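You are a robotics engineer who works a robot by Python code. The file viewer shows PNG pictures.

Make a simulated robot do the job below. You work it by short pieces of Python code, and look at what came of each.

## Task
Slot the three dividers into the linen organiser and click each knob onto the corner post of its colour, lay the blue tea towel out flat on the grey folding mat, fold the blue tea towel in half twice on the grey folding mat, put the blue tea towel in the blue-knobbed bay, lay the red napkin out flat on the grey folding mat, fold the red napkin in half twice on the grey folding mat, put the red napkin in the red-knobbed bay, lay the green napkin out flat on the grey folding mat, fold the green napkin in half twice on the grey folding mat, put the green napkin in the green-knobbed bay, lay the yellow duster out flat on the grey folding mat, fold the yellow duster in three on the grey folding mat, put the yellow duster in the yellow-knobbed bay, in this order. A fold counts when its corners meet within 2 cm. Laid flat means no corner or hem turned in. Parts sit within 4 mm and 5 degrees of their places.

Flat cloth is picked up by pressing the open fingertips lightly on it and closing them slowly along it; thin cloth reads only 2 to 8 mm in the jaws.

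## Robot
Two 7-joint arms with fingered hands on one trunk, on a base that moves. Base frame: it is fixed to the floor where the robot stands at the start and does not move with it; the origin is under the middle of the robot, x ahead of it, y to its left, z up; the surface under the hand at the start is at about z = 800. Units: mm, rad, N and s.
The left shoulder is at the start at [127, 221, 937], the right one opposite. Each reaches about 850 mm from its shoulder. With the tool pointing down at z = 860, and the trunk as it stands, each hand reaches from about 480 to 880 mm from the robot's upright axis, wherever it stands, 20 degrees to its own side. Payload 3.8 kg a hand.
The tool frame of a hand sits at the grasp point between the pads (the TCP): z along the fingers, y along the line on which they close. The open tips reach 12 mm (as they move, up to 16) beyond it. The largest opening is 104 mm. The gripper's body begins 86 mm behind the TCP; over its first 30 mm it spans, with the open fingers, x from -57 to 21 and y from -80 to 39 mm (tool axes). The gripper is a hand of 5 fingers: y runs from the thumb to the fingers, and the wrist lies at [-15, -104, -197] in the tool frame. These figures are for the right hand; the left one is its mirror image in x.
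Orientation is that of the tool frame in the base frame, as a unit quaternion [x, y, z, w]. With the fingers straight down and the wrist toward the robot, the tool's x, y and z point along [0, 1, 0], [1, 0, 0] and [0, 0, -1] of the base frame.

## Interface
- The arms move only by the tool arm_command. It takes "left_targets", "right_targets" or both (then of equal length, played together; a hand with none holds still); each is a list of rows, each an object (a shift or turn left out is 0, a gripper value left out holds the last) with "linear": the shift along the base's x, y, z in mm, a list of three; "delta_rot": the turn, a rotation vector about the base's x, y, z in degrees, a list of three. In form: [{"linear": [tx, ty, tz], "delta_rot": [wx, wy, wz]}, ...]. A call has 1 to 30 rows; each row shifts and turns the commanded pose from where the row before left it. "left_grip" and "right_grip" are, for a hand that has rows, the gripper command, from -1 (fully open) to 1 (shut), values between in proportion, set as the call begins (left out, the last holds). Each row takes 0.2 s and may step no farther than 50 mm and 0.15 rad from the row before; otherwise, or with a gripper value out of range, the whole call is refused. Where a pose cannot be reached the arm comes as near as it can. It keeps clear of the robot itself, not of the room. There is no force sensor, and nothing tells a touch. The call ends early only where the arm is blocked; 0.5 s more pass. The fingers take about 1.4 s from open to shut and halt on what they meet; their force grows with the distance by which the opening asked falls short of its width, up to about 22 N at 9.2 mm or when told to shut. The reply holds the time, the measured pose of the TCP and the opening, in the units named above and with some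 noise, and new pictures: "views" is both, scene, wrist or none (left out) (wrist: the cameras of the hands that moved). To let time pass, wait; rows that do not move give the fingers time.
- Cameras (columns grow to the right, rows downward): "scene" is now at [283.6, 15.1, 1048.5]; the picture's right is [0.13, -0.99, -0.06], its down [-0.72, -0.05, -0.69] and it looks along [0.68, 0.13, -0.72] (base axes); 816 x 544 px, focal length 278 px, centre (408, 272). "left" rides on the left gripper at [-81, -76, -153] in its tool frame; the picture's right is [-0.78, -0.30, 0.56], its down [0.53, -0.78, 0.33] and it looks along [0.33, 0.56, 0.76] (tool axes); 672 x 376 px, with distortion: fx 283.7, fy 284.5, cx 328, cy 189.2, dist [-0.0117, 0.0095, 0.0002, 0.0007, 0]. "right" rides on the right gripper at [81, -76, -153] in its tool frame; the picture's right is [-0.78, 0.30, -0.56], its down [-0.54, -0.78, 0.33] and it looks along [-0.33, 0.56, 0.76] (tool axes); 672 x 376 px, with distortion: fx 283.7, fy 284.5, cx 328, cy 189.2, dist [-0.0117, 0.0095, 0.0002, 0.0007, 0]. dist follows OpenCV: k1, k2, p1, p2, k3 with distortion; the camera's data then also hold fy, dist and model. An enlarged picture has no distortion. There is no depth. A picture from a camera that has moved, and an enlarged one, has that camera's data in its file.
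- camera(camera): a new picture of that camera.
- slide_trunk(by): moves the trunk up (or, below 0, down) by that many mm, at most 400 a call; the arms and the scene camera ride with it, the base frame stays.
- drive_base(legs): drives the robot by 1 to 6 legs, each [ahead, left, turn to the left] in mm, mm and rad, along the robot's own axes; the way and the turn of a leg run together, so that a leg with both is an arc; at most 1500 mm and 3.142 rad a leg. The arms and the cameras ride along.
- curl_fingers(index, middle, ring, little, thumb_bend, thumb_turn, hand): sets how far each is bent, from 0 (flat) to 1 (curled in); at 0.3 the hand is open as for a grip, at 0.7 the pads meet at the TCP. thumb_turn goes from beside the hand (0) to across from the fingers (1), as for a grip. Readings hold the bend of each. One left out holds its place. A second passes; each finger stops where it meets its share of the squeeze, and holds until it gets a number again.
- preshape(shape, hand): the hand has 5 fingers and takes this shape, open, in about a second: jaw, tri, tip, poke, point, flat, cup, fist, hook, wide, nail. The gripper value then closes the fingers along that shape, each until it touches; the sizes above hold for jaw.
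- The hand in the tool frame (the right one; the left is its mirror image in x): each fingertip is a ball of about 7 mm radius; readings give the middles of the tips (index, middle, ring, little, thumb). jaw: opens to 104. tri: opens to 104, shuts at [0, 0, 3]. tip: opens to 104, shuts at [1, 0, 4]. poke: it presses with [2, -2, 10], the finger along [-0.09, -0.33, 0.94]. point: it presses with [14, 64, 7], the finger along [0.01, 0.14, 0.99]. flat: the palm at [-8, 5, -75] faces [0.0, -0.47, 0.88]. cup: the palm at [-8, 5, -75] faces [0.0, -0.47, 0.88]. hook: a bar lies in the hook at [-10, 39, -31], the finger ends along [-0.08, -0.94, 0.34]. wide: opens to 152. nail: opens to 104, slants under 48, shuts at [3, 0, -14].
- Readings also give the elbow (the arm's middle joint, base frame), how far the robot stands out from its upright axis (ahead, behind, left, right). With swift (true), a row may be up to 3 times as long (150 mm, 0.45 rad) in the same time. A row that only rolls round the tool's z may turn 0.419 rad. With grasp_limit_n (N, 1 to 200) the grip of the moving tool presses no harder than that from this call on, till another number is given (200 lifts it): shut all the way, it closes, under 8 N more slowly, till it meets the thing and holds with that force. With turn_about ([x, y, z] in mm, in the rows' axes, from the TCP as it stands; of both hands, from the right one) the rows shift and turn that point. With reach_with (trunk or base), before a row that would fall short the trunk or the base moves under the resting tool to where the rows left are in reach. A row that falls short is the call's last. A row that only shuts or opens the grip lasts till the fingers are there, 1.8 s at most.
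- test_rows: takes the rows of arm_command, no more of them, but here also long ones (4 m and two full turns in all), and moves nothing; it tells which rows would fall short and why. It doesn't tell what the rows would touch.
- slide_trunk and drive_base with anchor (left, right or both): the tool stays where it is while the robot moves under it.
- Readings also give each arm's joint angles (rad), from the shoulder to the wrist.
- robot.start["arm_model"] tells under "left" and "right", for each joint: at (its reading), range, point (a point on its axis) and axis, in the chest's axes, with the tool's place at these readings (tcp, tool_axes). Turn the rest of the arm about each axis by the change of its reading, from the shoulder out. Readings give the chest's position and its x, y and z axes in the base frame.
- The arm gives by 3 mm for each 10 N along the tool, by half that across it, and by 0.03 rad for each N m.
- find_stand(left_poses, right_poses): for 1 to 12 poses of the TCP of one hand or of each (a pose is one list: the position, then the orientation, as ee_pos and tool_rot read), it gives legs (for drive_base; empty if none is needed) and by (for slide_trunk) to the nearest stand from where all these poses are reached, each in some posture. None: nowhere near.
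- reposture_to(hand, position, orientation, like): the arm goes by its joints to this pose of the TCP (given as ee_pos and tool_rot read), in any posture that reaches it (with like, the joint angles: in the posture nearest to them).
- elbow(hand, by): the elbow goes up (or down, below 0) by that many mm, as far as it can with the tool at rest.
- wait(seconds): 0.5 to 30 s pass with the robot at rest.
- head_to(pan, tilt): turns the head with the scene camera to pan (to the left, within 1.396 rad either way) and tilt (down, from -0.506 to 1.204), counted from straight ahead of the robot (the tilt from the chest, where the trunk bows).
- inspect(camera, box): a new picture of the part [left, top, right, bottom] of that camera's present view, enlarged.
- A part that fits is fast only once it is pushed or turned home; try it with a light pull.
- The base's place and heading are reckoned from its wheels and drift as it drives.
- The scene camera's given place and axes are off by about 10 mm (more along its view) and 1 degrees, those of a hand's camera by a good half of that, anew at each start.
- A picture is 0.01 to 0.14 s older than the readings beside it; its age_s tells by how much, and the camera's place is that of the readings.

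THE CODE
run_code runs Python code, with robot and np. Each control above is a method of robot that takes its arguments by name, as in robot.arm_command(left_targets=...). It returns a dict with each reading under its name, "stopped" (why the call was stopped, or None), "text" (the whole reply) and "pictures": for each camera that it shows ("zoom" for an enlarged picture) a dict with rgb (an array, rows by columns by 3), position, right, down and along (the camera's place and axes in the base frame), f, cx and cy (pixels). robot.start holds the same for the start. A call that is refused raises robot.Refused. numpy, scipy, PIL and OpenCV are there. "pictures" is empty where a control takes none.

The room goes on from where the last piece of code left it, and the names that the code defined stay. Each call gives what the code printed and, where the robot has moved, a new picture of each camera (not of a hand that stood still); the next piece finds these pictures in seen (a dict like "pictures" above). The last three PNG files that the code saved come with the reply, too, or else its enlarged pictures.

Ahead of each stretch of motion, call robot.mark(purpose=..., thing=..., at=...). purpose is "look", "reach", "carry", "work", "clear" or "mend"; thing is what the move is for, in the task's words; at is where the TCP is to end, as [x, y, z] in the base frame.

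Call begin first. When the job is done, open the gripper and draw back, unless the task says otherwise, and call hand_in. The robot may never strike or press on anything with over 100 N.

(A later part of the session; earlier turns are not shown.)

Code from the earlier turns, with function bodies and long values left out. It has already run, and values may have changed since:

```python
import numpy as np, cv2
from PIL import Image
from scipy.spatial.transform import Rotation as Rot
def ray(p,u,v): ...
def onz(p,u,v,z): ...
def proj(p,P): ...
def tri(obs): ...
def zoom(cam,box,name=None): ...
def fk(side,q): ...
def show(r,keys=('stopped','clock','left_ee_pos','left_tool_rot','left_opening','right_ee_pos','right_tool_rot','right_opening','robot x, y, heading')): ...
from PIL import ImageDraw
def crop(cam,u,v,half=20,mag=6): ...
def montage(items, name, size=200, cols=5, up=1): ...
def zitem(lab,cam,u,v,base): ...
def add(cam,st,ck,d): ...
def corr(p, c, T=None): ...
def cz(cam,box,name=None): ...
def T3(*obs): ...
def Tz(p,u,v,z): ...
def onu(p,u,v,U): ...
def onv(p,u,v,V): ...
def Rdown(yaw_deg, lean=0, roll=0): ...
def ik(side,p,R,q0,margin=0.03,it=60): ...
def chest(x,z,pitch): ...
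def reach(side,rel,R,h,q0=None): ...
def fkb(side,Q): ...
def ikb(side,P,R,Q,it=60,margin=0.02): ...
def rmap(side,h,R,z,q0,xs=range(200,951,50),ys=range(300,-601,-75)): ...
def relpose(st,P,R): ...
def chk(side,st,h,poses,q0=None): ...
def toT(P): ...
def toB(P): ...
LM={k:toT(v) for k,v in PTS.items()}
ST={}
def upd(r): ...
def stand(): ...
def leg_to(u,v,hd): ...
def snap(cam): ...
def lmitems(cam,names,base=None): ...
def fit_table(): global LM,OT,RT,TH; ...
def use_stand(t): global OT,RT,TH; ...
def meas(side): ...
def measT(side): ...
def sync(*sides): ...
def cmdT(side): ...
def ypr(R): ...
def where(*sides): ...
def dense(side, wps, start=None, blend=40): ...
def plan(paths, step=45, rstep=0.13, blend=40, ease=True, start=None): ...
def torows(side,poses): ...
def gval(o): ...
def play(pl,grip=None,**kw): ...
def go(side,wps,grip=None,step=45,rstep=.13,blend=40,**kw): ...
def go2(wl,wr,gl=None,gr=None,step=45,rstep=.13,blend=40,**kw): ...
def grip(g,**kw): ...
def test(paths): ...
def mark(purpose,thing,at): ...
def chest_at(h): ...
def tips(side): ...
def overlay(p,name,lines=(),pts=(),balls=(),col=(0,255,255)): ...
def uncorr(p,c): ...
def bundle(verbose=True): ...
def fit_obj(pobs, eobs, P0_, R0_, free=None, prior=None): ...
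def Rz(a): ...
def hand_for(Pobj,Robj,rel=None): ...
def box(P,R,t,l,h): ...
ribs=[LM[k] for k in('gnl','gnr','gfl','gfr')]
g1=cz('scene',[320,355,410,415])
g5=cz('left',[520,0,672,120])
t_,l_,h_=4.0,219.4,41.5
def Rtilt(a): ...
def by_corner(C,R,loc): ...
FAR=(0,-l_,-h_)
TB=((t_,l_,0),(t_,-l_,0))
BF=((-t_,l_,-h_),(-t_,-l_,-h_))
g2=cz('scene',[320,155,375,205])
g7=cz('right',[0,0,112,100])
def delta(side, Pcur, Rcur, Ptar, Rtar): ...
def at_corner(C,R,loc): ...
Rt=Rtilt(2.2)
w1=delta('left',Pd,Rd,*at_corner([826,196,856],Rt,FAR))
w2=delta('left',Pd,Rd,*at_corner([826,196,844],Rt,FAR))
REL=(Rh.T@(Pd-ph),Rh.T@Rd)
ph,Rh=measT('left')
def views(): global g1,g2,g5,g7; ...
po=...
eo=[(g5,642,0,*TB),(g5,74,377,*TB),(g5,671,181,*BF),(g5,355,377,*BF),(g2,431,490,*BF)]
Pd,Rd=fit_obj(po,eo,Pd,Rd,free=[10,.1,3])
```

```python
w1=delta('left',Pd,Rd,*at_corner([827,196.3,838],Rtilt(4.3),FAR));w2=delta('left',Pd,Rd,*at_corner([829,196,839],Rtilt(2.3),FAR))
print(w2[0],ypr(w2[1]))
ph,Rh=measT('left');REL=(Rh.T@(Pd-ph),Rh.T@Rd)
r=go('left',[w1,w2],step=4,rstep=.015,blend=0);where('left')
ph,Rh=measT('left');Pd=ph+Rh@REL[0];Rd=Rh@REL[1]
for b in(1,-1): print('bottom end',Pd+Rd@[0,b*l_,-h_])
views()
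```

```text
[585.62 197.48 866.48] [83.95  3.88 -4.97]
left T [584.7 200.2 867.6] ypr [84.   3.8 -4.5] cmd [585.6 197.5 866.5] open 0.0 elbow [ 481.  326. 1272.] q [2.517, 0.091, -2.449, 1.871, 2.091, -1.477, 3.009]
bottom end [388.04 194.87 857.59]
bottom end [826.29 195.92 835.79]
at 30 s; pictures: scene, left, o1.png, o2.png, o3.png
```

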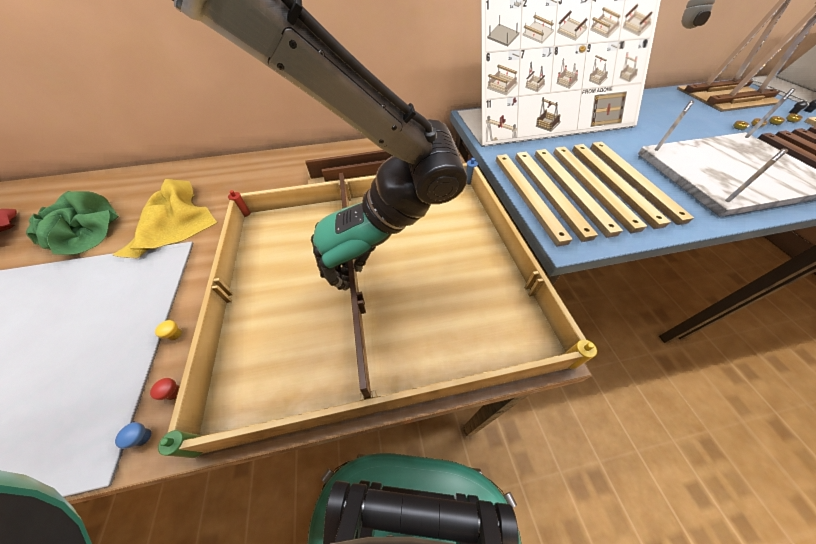

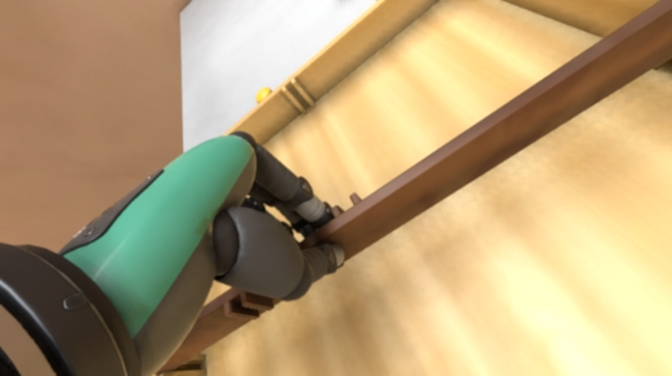

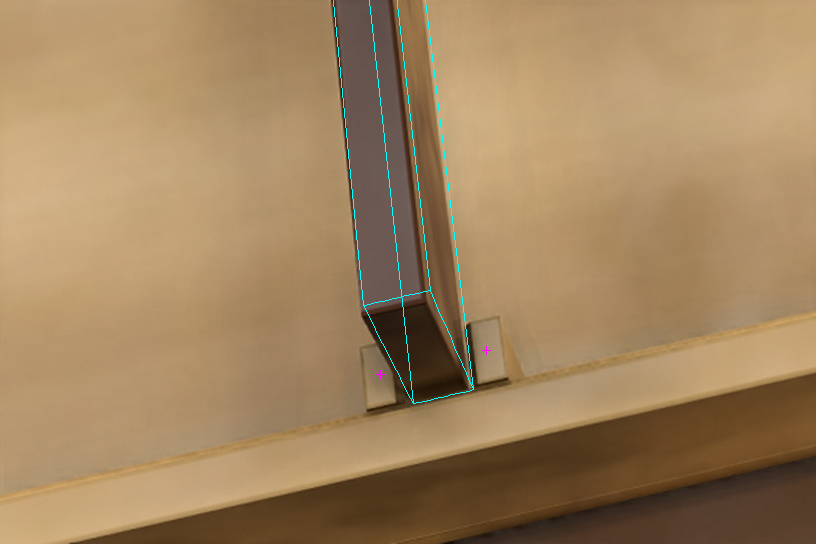

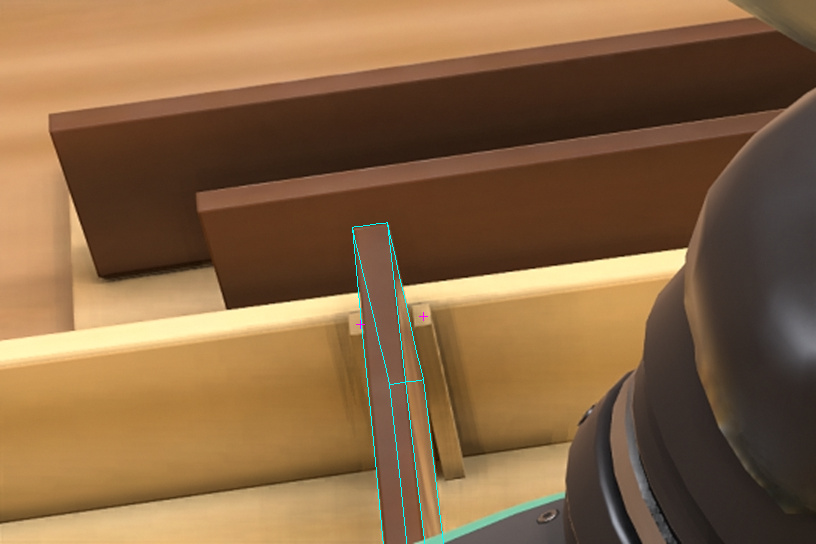

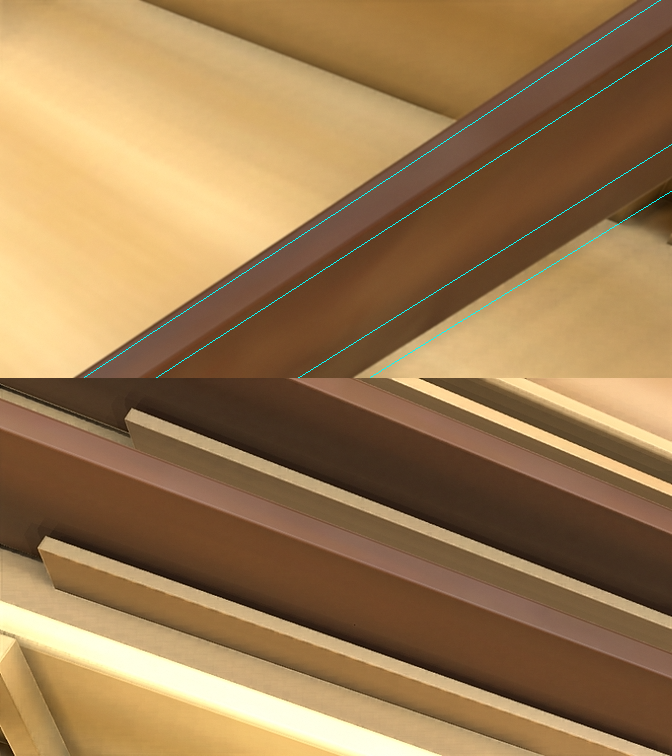

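```python
p,R=cmdT('left')
r=go('left',[(p+[2,0.3,0],None),(p+[2,0.3,-16],Rot.from_euler('y',-1,degrees=True).as_matrix()@R)],step=4,rstep=.015,blend=0);where('left')
ph,Rh=measT('left');Pd=ph+Rh@REL[0];Rd=Rh@REL[1]
for b in(1,-1): print('bottom end',Pd+Rd@[0,b*l_,-h_])
views()
```

```text
left T [583.1 199.4 852.2] ypr [84.2  4.3 -5.5] cmd [587.6 197.8 850.5] open 0.0 elbow [ 476.  304. 1272.] q [2.536, 0.009, -2.512, 1.869, 2.135, -1.393, 3.011]
bottom end [386.71 193.9  838.69]
bottom end [825.28 195.62 824.64]
at 31 s; pictures: scene, left, o1.png, o2.png, o3.png
```

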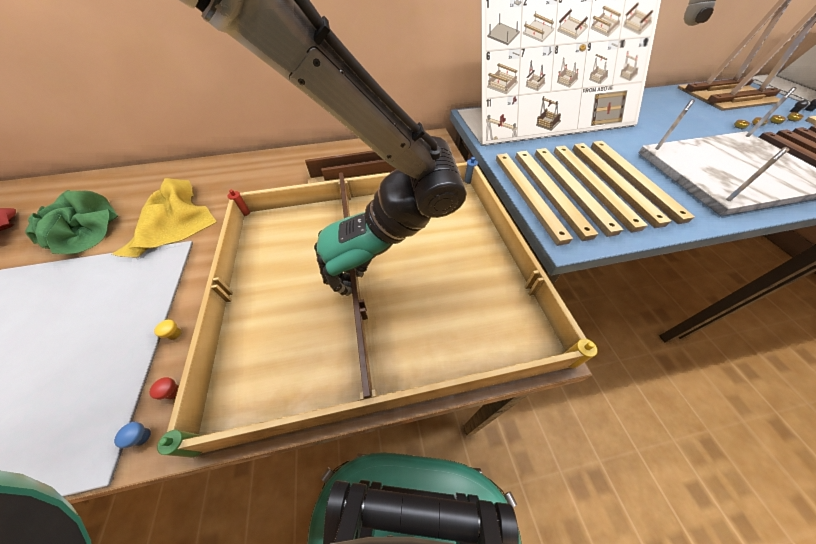

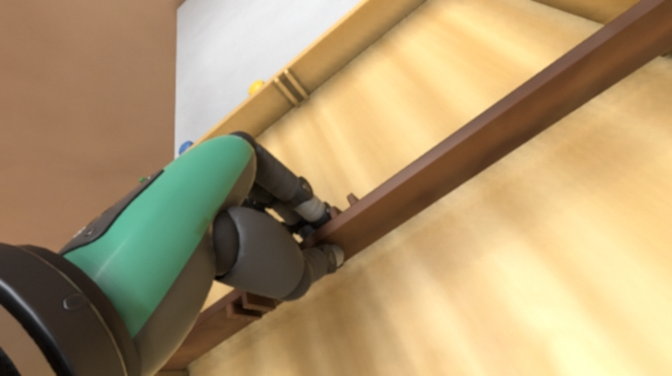

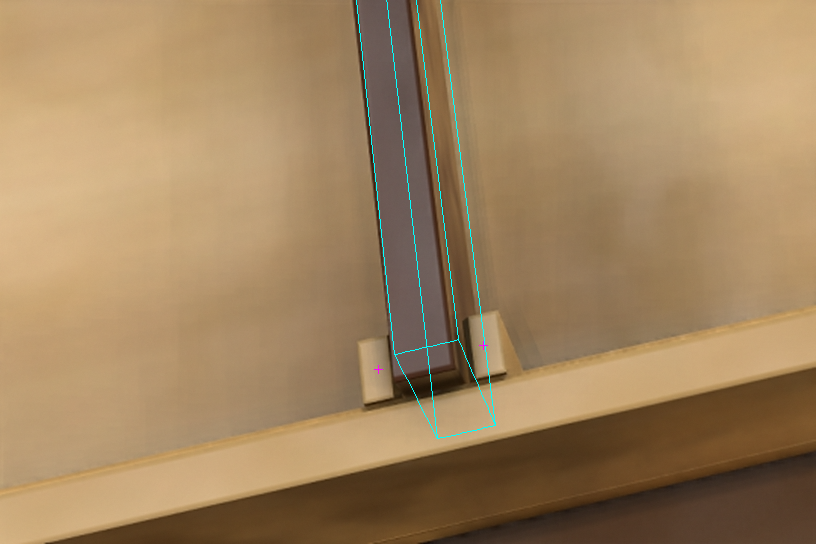

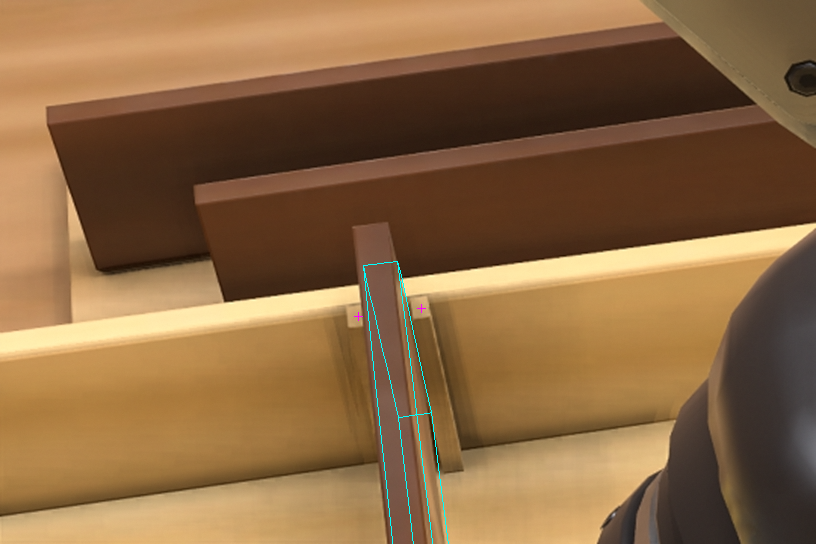

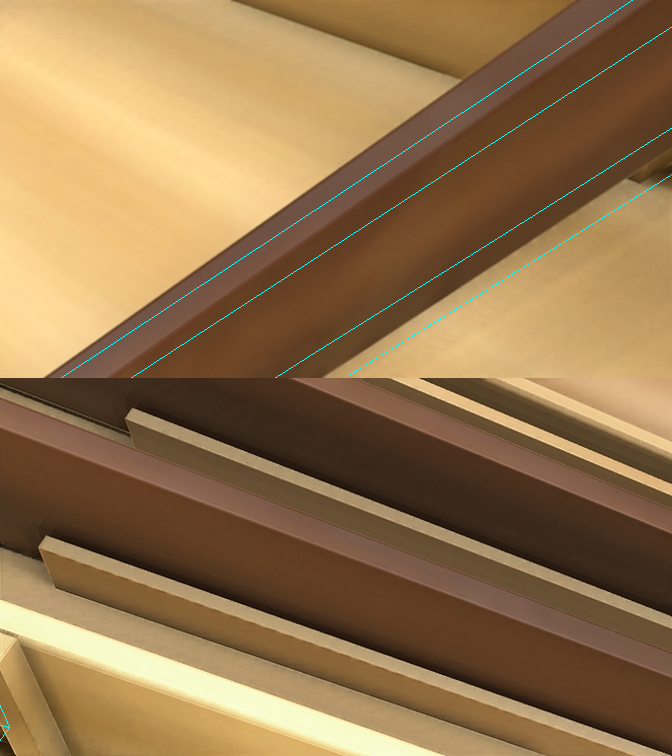

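```python
p,R=cmdT('left')
r=go('left',[(p+[-4,0.5,-2],Rot.from_euler('y',1,degrees=True).as_matrix()@R),(p+[-4.5,0.5,-20],Rot.from_euler('y',2,degrees=True).as_matrix()@R)],step=5,rstep=.015,blend=0);where('left')
Pd=np.array([609.7,196,853.2]);Rd=Rz(90)
views()
```

```text
left T [583.4 199.2 838.1] ypr [84.   3.9 -4.2] cmd [583.1 198.3 830.5] open 0.0 elbow [ 481.  303. 1265.] q [2.494, 0.007, -2.52, 1.854, 2.124, -1.379, 3.009]
at 33 s; pictures: scene, left, o1.png, o2.png, o3.png
```

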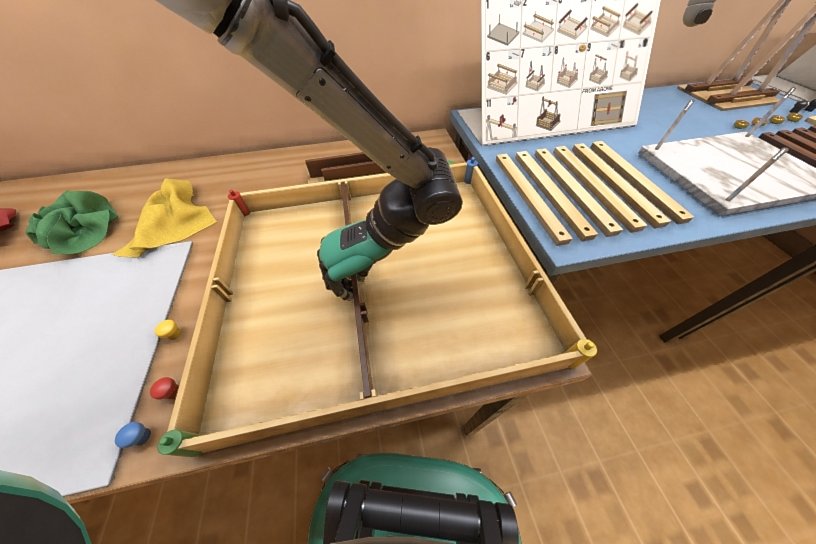

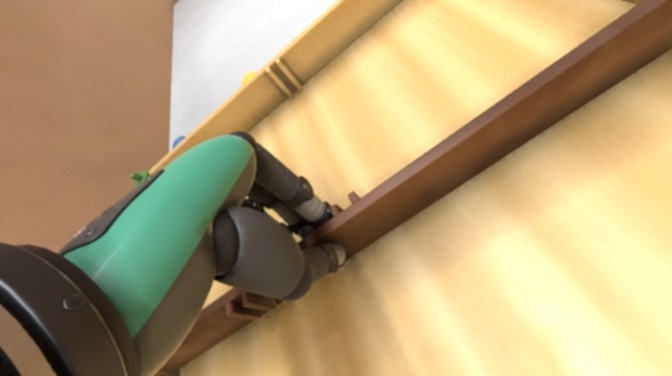

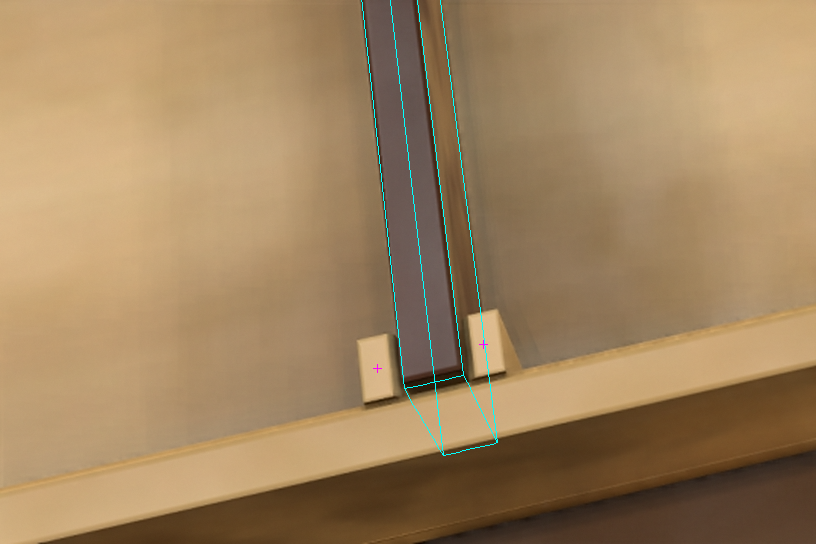

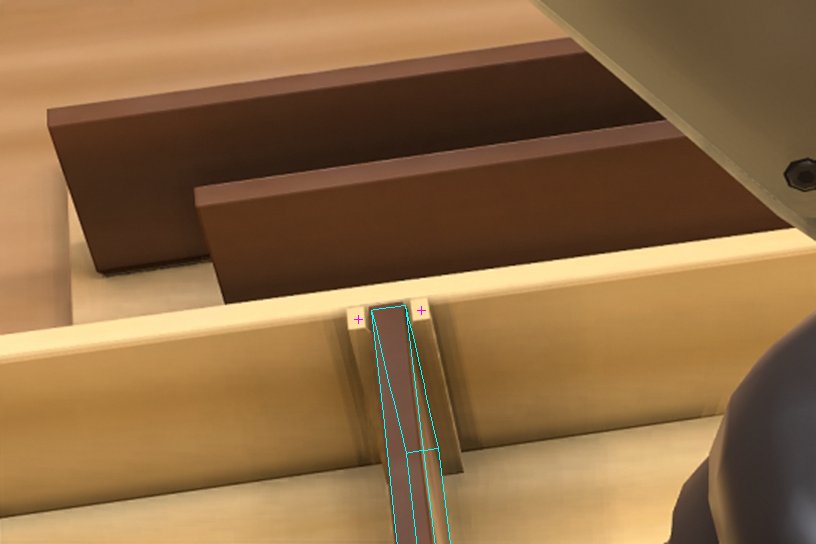

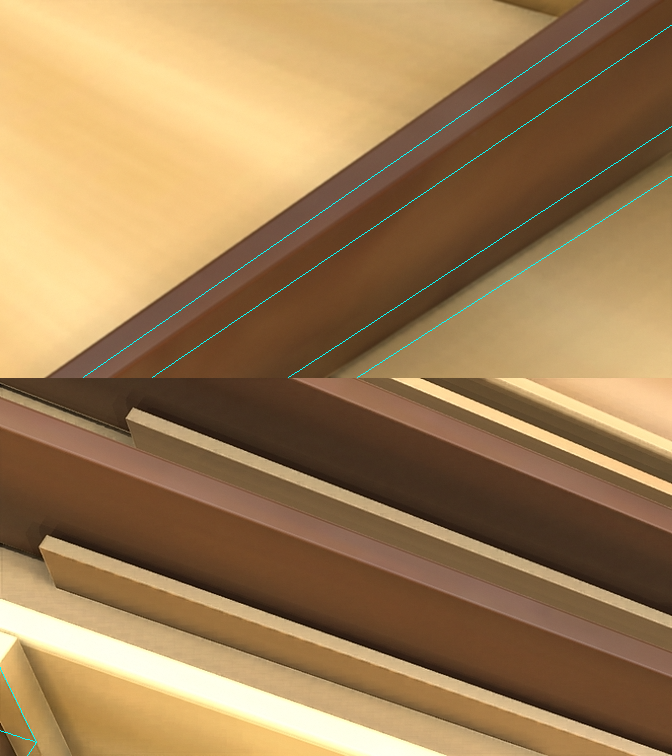

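```python
p,R=cmdT('left')
r=go('left',[(p+[0,0,12],None)],step=6,blend=0);where('left')
views()
```

```text
left T [582.7 199.6 843.9] ypr [83.8  3.7 -3.9] cmd [583.1 198.3 842.5] open 0.0 elbow [ 481.  310. 1267.] q [2.503, 0.033, -2.503, 1.864, 2.115, -1.401, 3.005]
at 34 s; pictures: scene, left, o1.png, o2.png, o3.png
```

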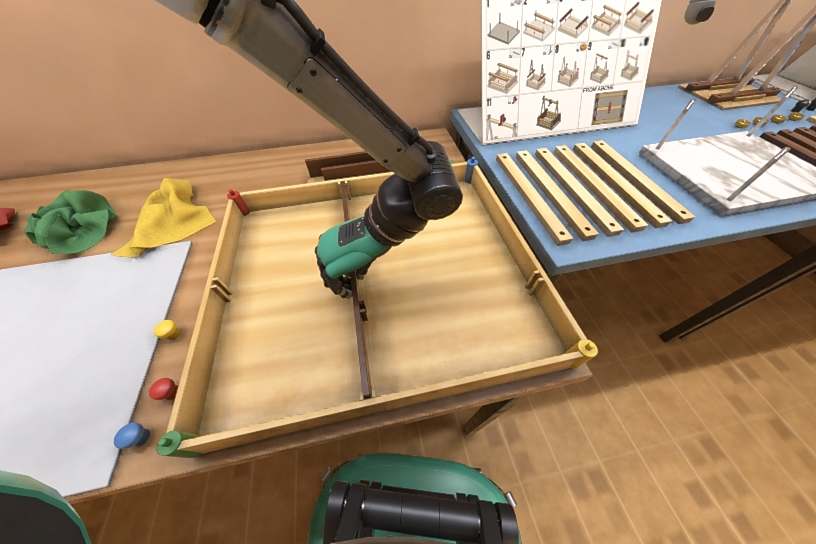

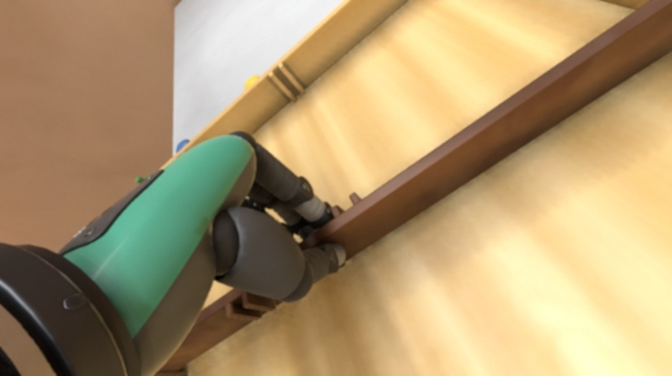

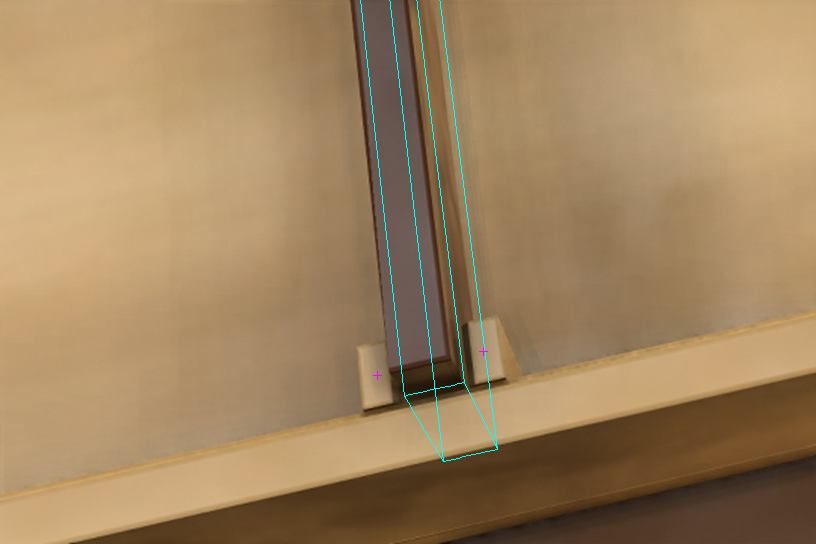

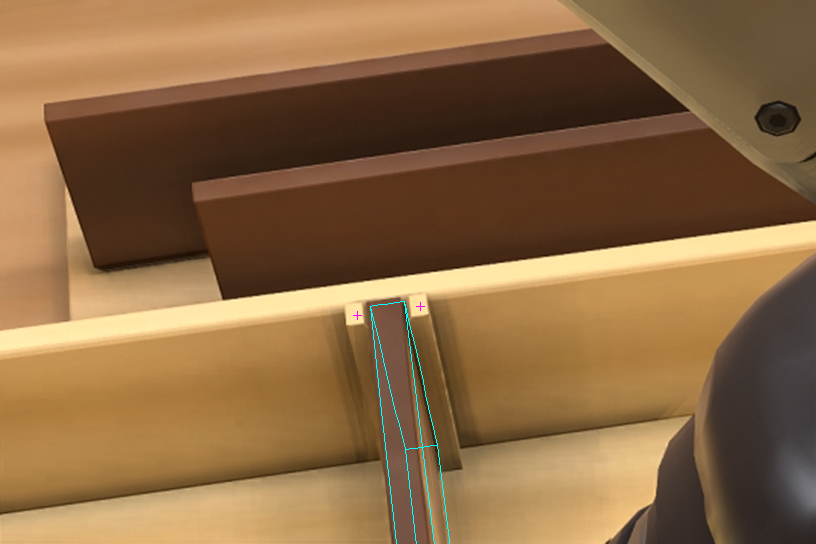

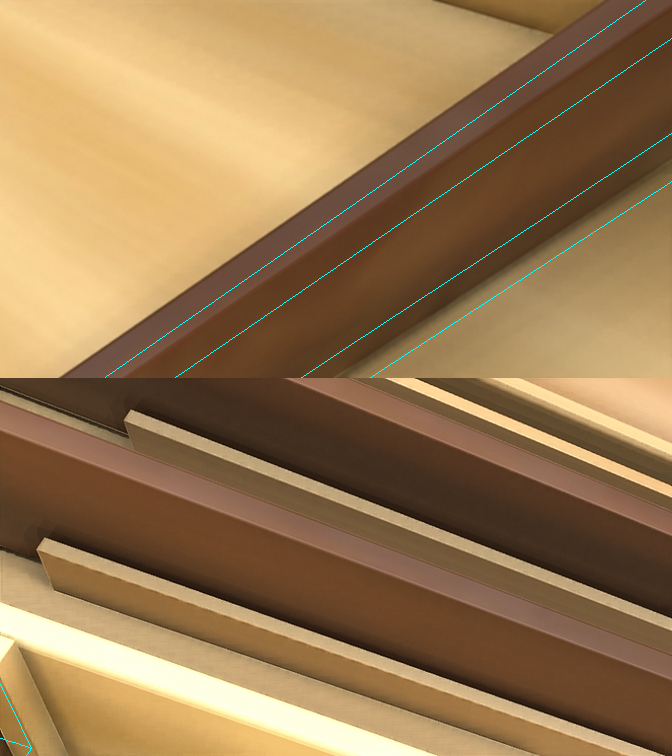

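```python
p,R=cmdT('left')
r=go('left',[(p+[0,-.5,-18],Rot.from_euler('y',-.7,degrees=True).as_matrix()@R)],step=5,blend=0);where('left');print(r['left_fingertips'])
views()
```

```text
left T [584.3 199.8 832.9] ypr [83.6  3.9 -4.8] cmd [583.1 197.8 824.5] open 0.0 elbow [ 475.  295. 1270.] q [2.512, -0.033, -2.55, 1.859, 2.147, -1.333, 3.002]
[[-5.9, 5.9, 5.0], [11.6, 5.9, 4.2], [26.7, 2.9, 1.3], [42.8, 2.3, -12.4], [-2.1, -11.0, 1.9]]
at 36 s; pictures: scene, left, o1.png, o2.png, o3.png
```

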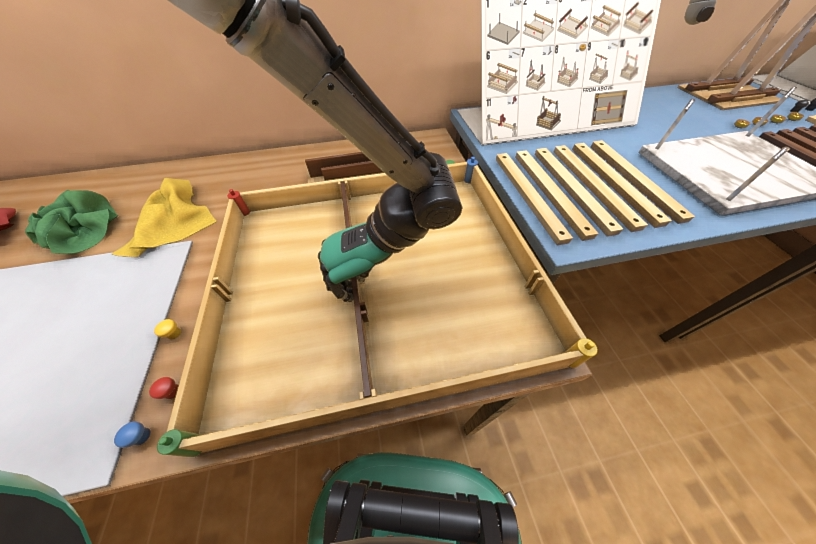

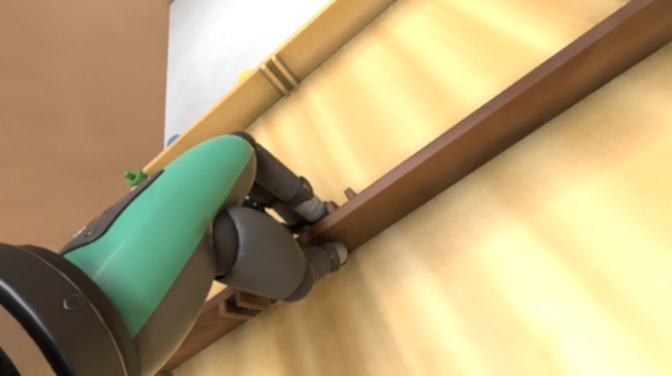

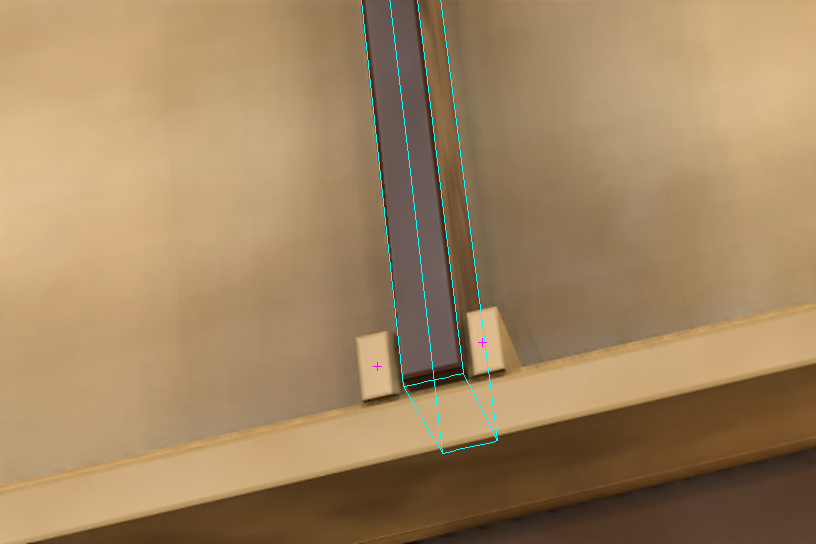

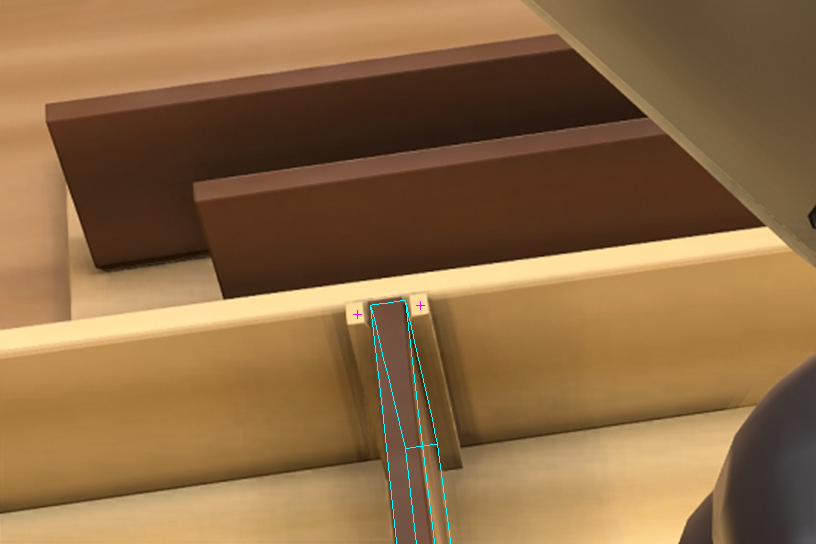

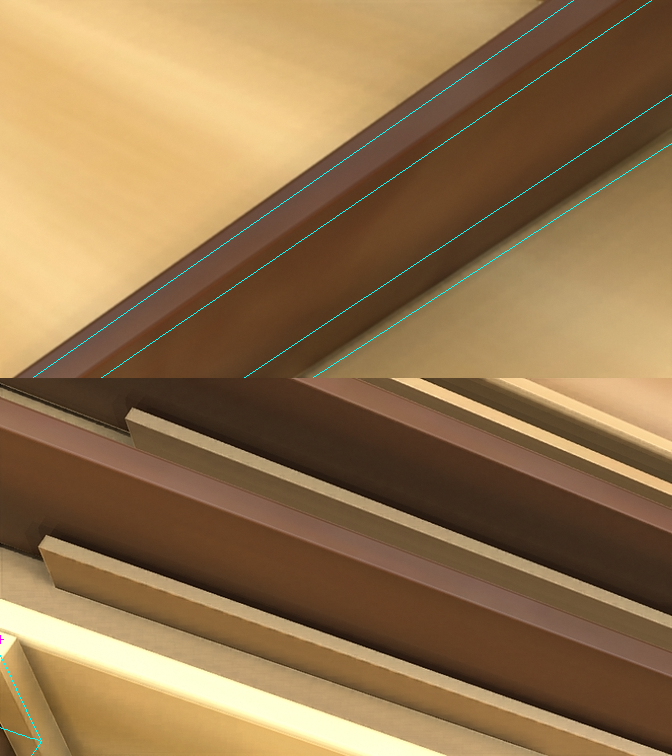

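```python
p,R=cmdT('left')
r=go('left',[(p+[0,0.5,11],None)],step=6,blend=0);where('left')
g1=cz('scene',[320,355,410,415]);g2=cz('scene',[300,148,390,208]);bx=box(Pd,Rd,t_,l_,h_);overlay(g1,'o1.png',bx,pts=ribs);overlay(g2,'o2.png',bx,pts=ribs)
```

```text
left T [582.5 197.7 837.4] ypr [83.7  3.8 -4.5] cmd [583.1 198.3 835.5] open 0.0 elbow [ 474.  299. 1271.] q [2.506, -0.014, -2.534, 1.859, 2.136, -1.356, 3.005]
at 36 s; pictures: scene, left, o1.png, o2.png
```

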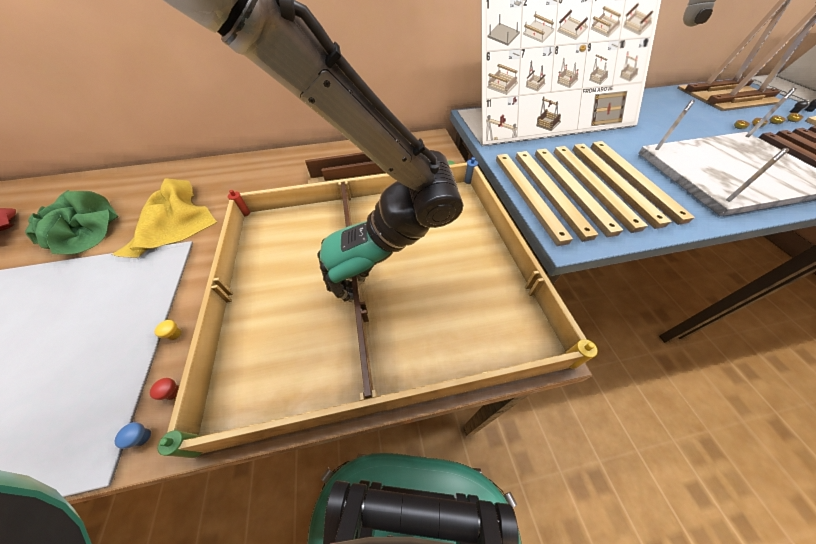

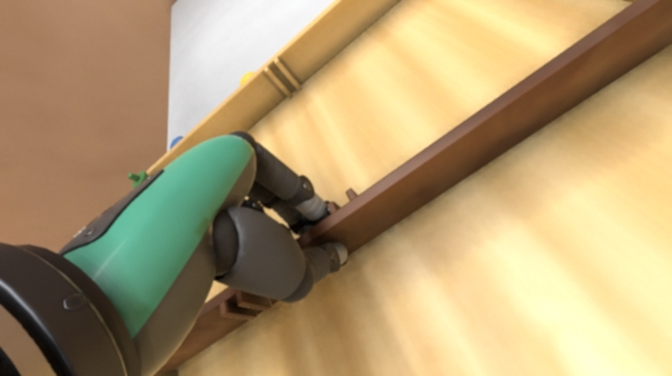

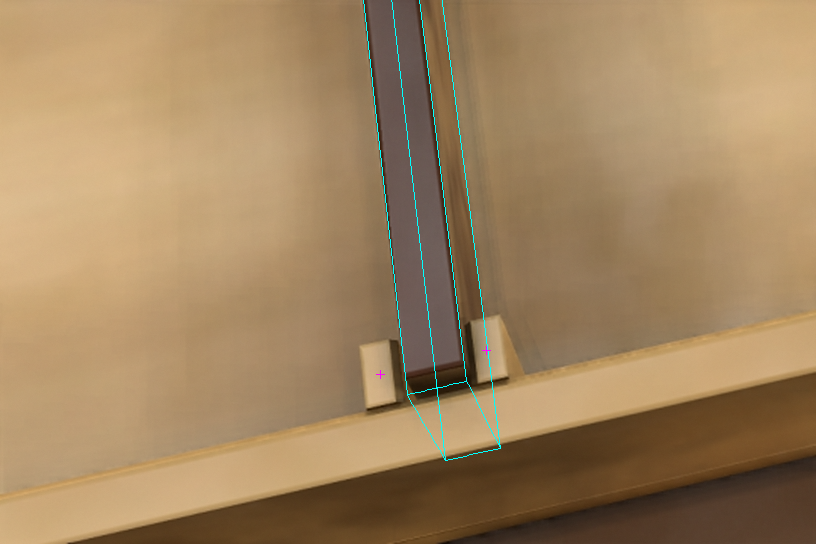

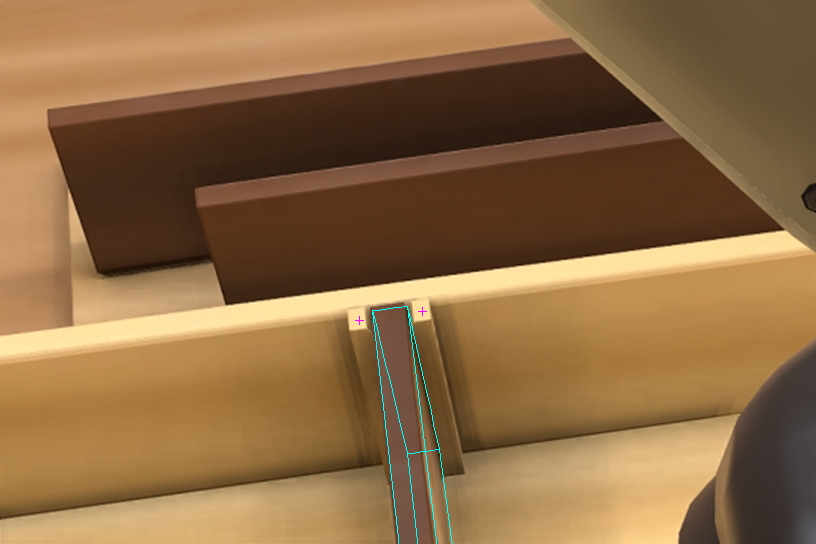

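```python
p,R=cmdT('left')
r=go('left',[(p+[0,0,-5],None)],step=6,blend=0)
mark('clear','long divider',[583,198,890])
r=grip({'left':30})
print('mid',Tz(g2,48,117,854),'short',Tz(g2,195,196,854))
t=test({'left':[(p+[0,0,60],None),([931,131,890],Rdown(0)),([931,131,838],None),([931,131,900],None),([513,50,900],None),([513,50,838],None),([886,131,900],None),([610,308,900],None),([610,308,838],None)]})
```

```text
mid [928.31 275.63 854.  ] short [884.6  239.76 854.  ]
every row is in reach
at 39 s; pictures: scene, left
```

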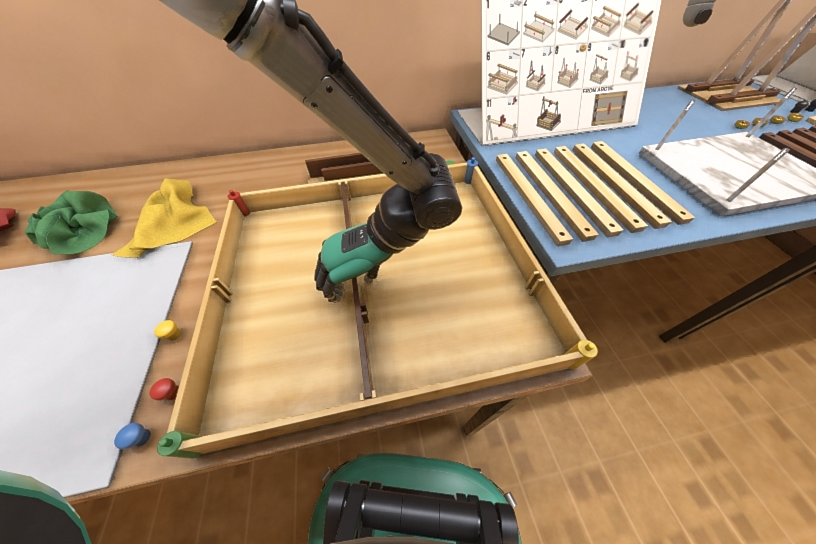

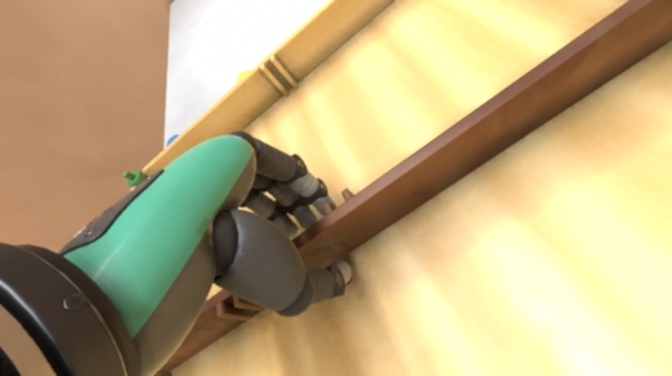

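```python
p,R=cmdT('left')
mark('reach','middle divider',[933,128,837])
RG=Rdown(-6,3)
t=test({'left':[(p+[0,0,60],None),([933,128,890],RG),([933,128,837],None)]})
r=go('left',[(p+[0,0,65],None),([933,128,905],RG),([933,128,872],RG)],blend=25)
where('left')
ln=[[[926.5,275,854],[926.5,-10,854],[934.5,-10,854],[934.5,275,854]]]
p1=cz('left',[200,120,520,376]);overlay(p1,'o1.png',ln,balls=[(t,7) for t in tips('left')])
p2=cz('scene',[290,110,460,200]);overlay(p2,'o2.png',ln,balls=[(t,7) for t in tips('left')])
```

```text
every row is in reach
left T [933.2 127.5 871.4] ypr [-5.8  3.   0.2] cmd [933. 128. 872.] open 31.0 elbow [ 551.  334. 1105.] q [1.861, 0.213, -1.983, 0.616, 1.466, -0.859, 0.777]
at 42 s; pictures: scene, left, o1.png, o2.png
```

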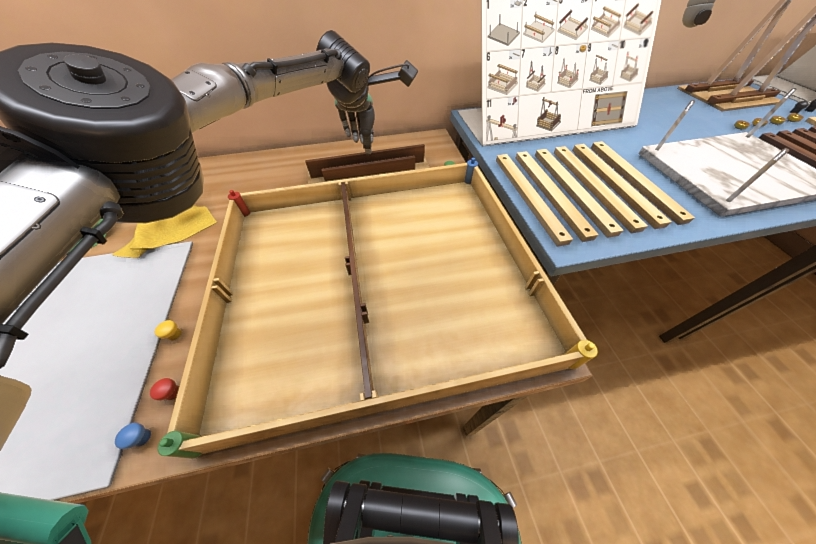

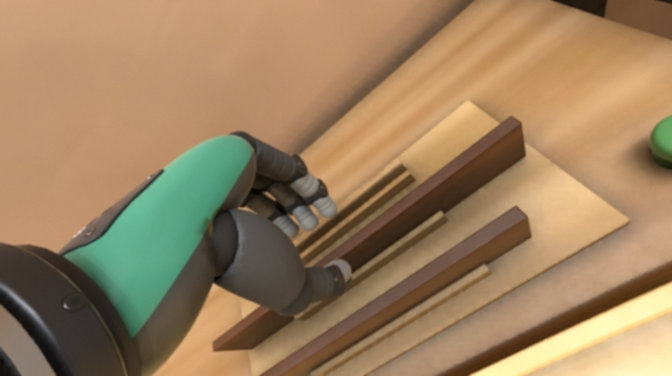

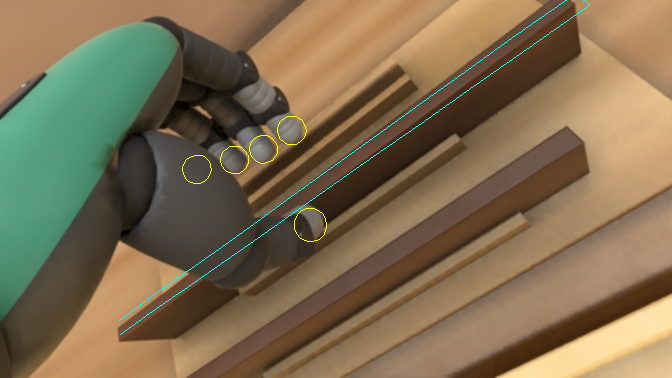

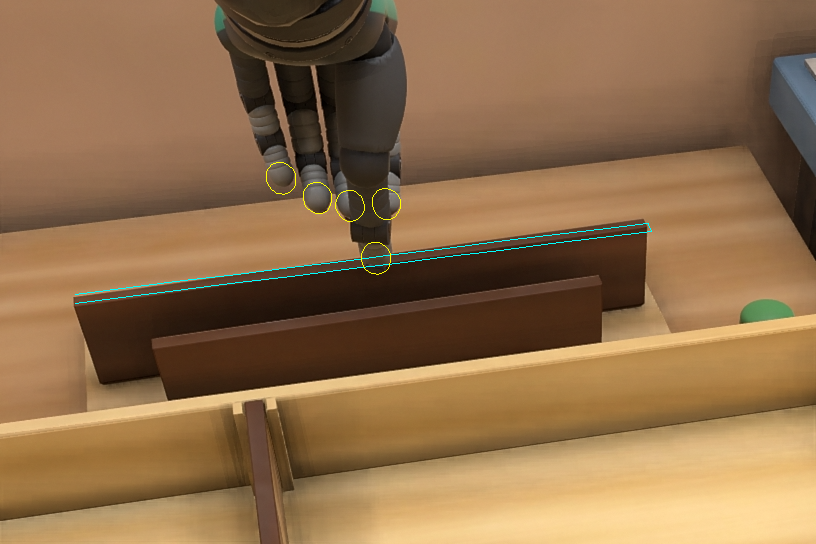

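```python
print('mid ends',T3((p2,74,298),(p1,119,334)),Tz(p2,646,224,854),'short ends',Tz(p2,152,342,854),T3((p2,600,281),(p1,577,135)))
r=go('left',[([933,130,837],RG)],step=18)
r=grip({'left':0});print(r['left_fingertips'])
mark('carry','middle divider',[515,47,895])
pl1=plan({'left':[([933,130,865],None)]},step=14)
pl2=plan({'left':[([925,130,915],None),([540,50,915],None),([515,46,897],None)]},step=45,start={'left':pl1['left'][-1]})
r=play({'left':pl1['left']+pl2['left']});where('left');print(r['left_fingertips'])
```

```text
mid ends (array([926.69, 274.47, 855.92]), [0.7, 0.7]) [934.01  -8.92 854.  ] short ends [885.56 239.55 854.  ] (array([887.96,  26.08, 854.27]), [0.6, 0.6])
[[-13.6, 5.1, 3.8], [10.5, 3.9, 3.7], [27.1, 1.6, 0.6], [43.2, 1.3, -12.3], [-4.2, -13.9, 2.9]]
left T [515.5  47.3 897.1] ypr [-6.1  3.2  0.2] cmd [515.  46. 897.] open 0.9 elbow [ 512.  345. 1242.] q [2.34, 0.209, -1.984, 2.154, 1.274, -1.401, 2.164]
[[-6.9, 5.8, 3.9], [10.5, 3.9, 3.7], [27.1, 1.6, 0.6], [41.9, 0.7, -11.4], [-1.4, -12.4, 1.4]]
at 49 s; pictures: scene, left
```

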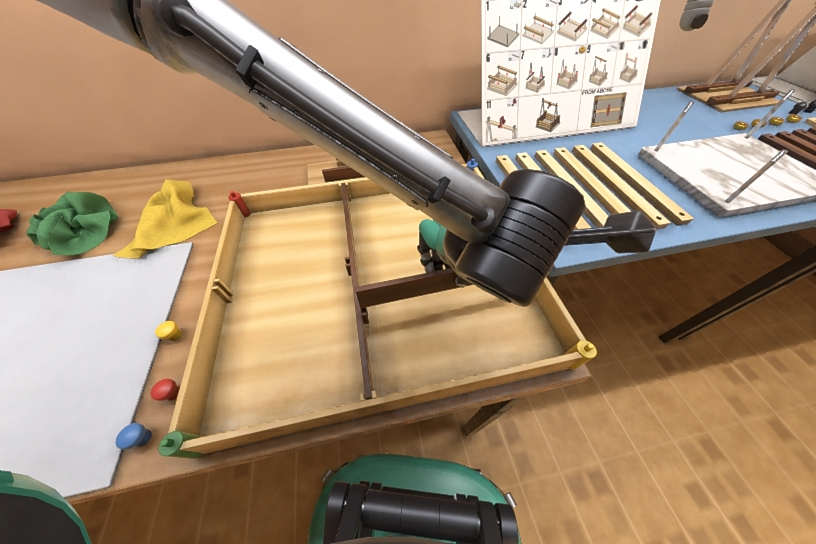

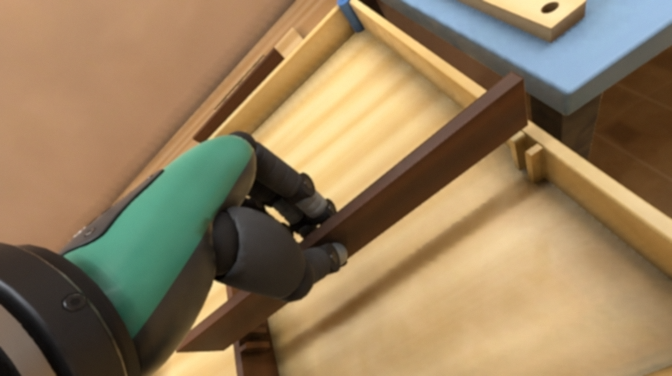

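```python
def stack(pics,name,cols=2,marks=None):
    ims=[]
    for i,g in enumerate(pics):
        overlay(g,'tmp.png',**(marks or {}));ims.append(Image.open('tmp.png').copy())
    w=max(i.width for i in ims);h=max(i.height for i in ims);rows=(len(ims)+cols-1)//cols
    im=Image.new('RGB',(w*cols,h*rows))
    for i,a in enumerate(ims): im.paste(a,((i%cols)*w,(i//cols)*h))
    im.save(name)
g1=cz('scene',[330,270,410,335]);g2=cz('left',[460,65,580,190]);g3=cz('left',[160,290,300,376]);g4=cz('right',[60,270,240,376])
ribs=[LM['grf'],LM['grn']]
overlay(g1,'o1.png');stack([g2,g3],'o2.png',1,dict(pts=ribs));overlay(g4,'o3.png',pts=ribs)
```

```text
at 49 s; pictures: tmp.png, o2.png, o3.png
```

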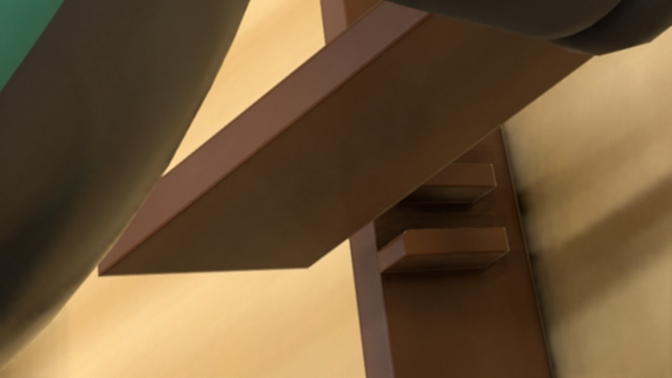

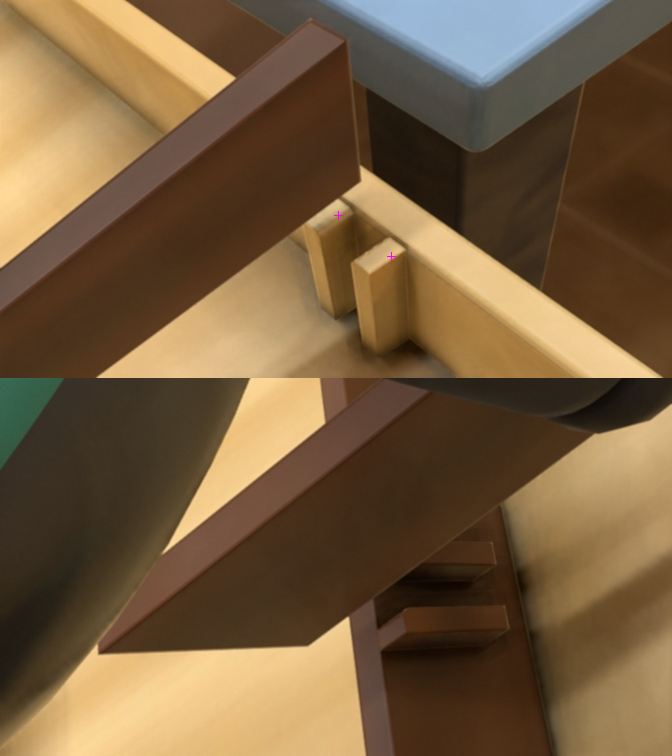

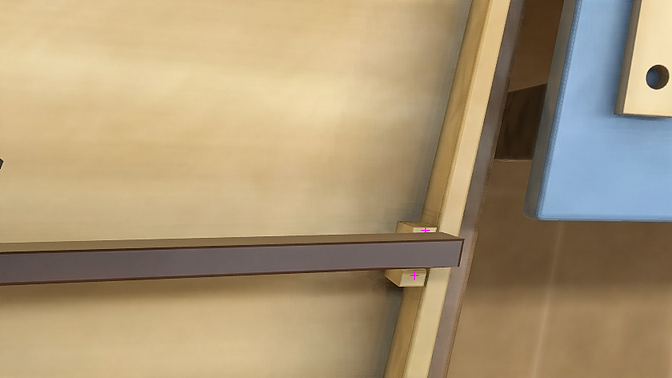

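```python
def overlay(p,name=None,lines=(),pts=(),balls=(),col=(0,255,255)):
    im=Image.fromarray(p['rgb']).convert('RGB');d=ImageDraw.Draw(im)
    for L in lines:
        L=np.array(L,float);P=np.concatenate([np.linspace(L[i],L[i+1],12) for i in range(len(L)-1)]);P=toB(P)
        P=P[(P-p['position'])@p['along']>20]
        if len(P)>1: d.line([tuple(x) for x in proj(p,P)],fill=col)
    for P in pts:
        u,v=proj(p,toB(P))[0];d.line([u-4,v,u+4,v],fill=(255,0,255));d.line([u,v-4,u,v+4],fill=(255,0,255))
    for c,rad in balls:
        w=c-p['position']
        if w@p['along']<20: continue
        w/=np.linalg.norm(w);a=np.cross(w,[0.3,0.5,1]);a/=np.linalg.norm(a);b=np.cross(w,a)
        t=np.linspace(0,2*np.pi,30);d.line([tuple(x) for x in proj(p,c+rad*(np.outer(np.cos(t),a)+np.outer(np.sin(t),b)))],fill=(255,255,0))
    if name: im.save(name)
    return im
def stack(pics,name,cols=2,**marks):
    ims=[overlay(g,None,**marks) for g in pics]
    w=max(i.width for i in ims);h=max(i.height for i in ims);rows=(len(ims)+cols-1)//cols
    im=Image.new('RGB',(w*cols,h*rows))
    for i,a in enumerate(ims): im.paste(a,((i%cols)*w,(i//cols)*h))
    im.save(name)
overlay(g1,'o1.png');
```

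```text
at 49 s; pictures: o1.png
```

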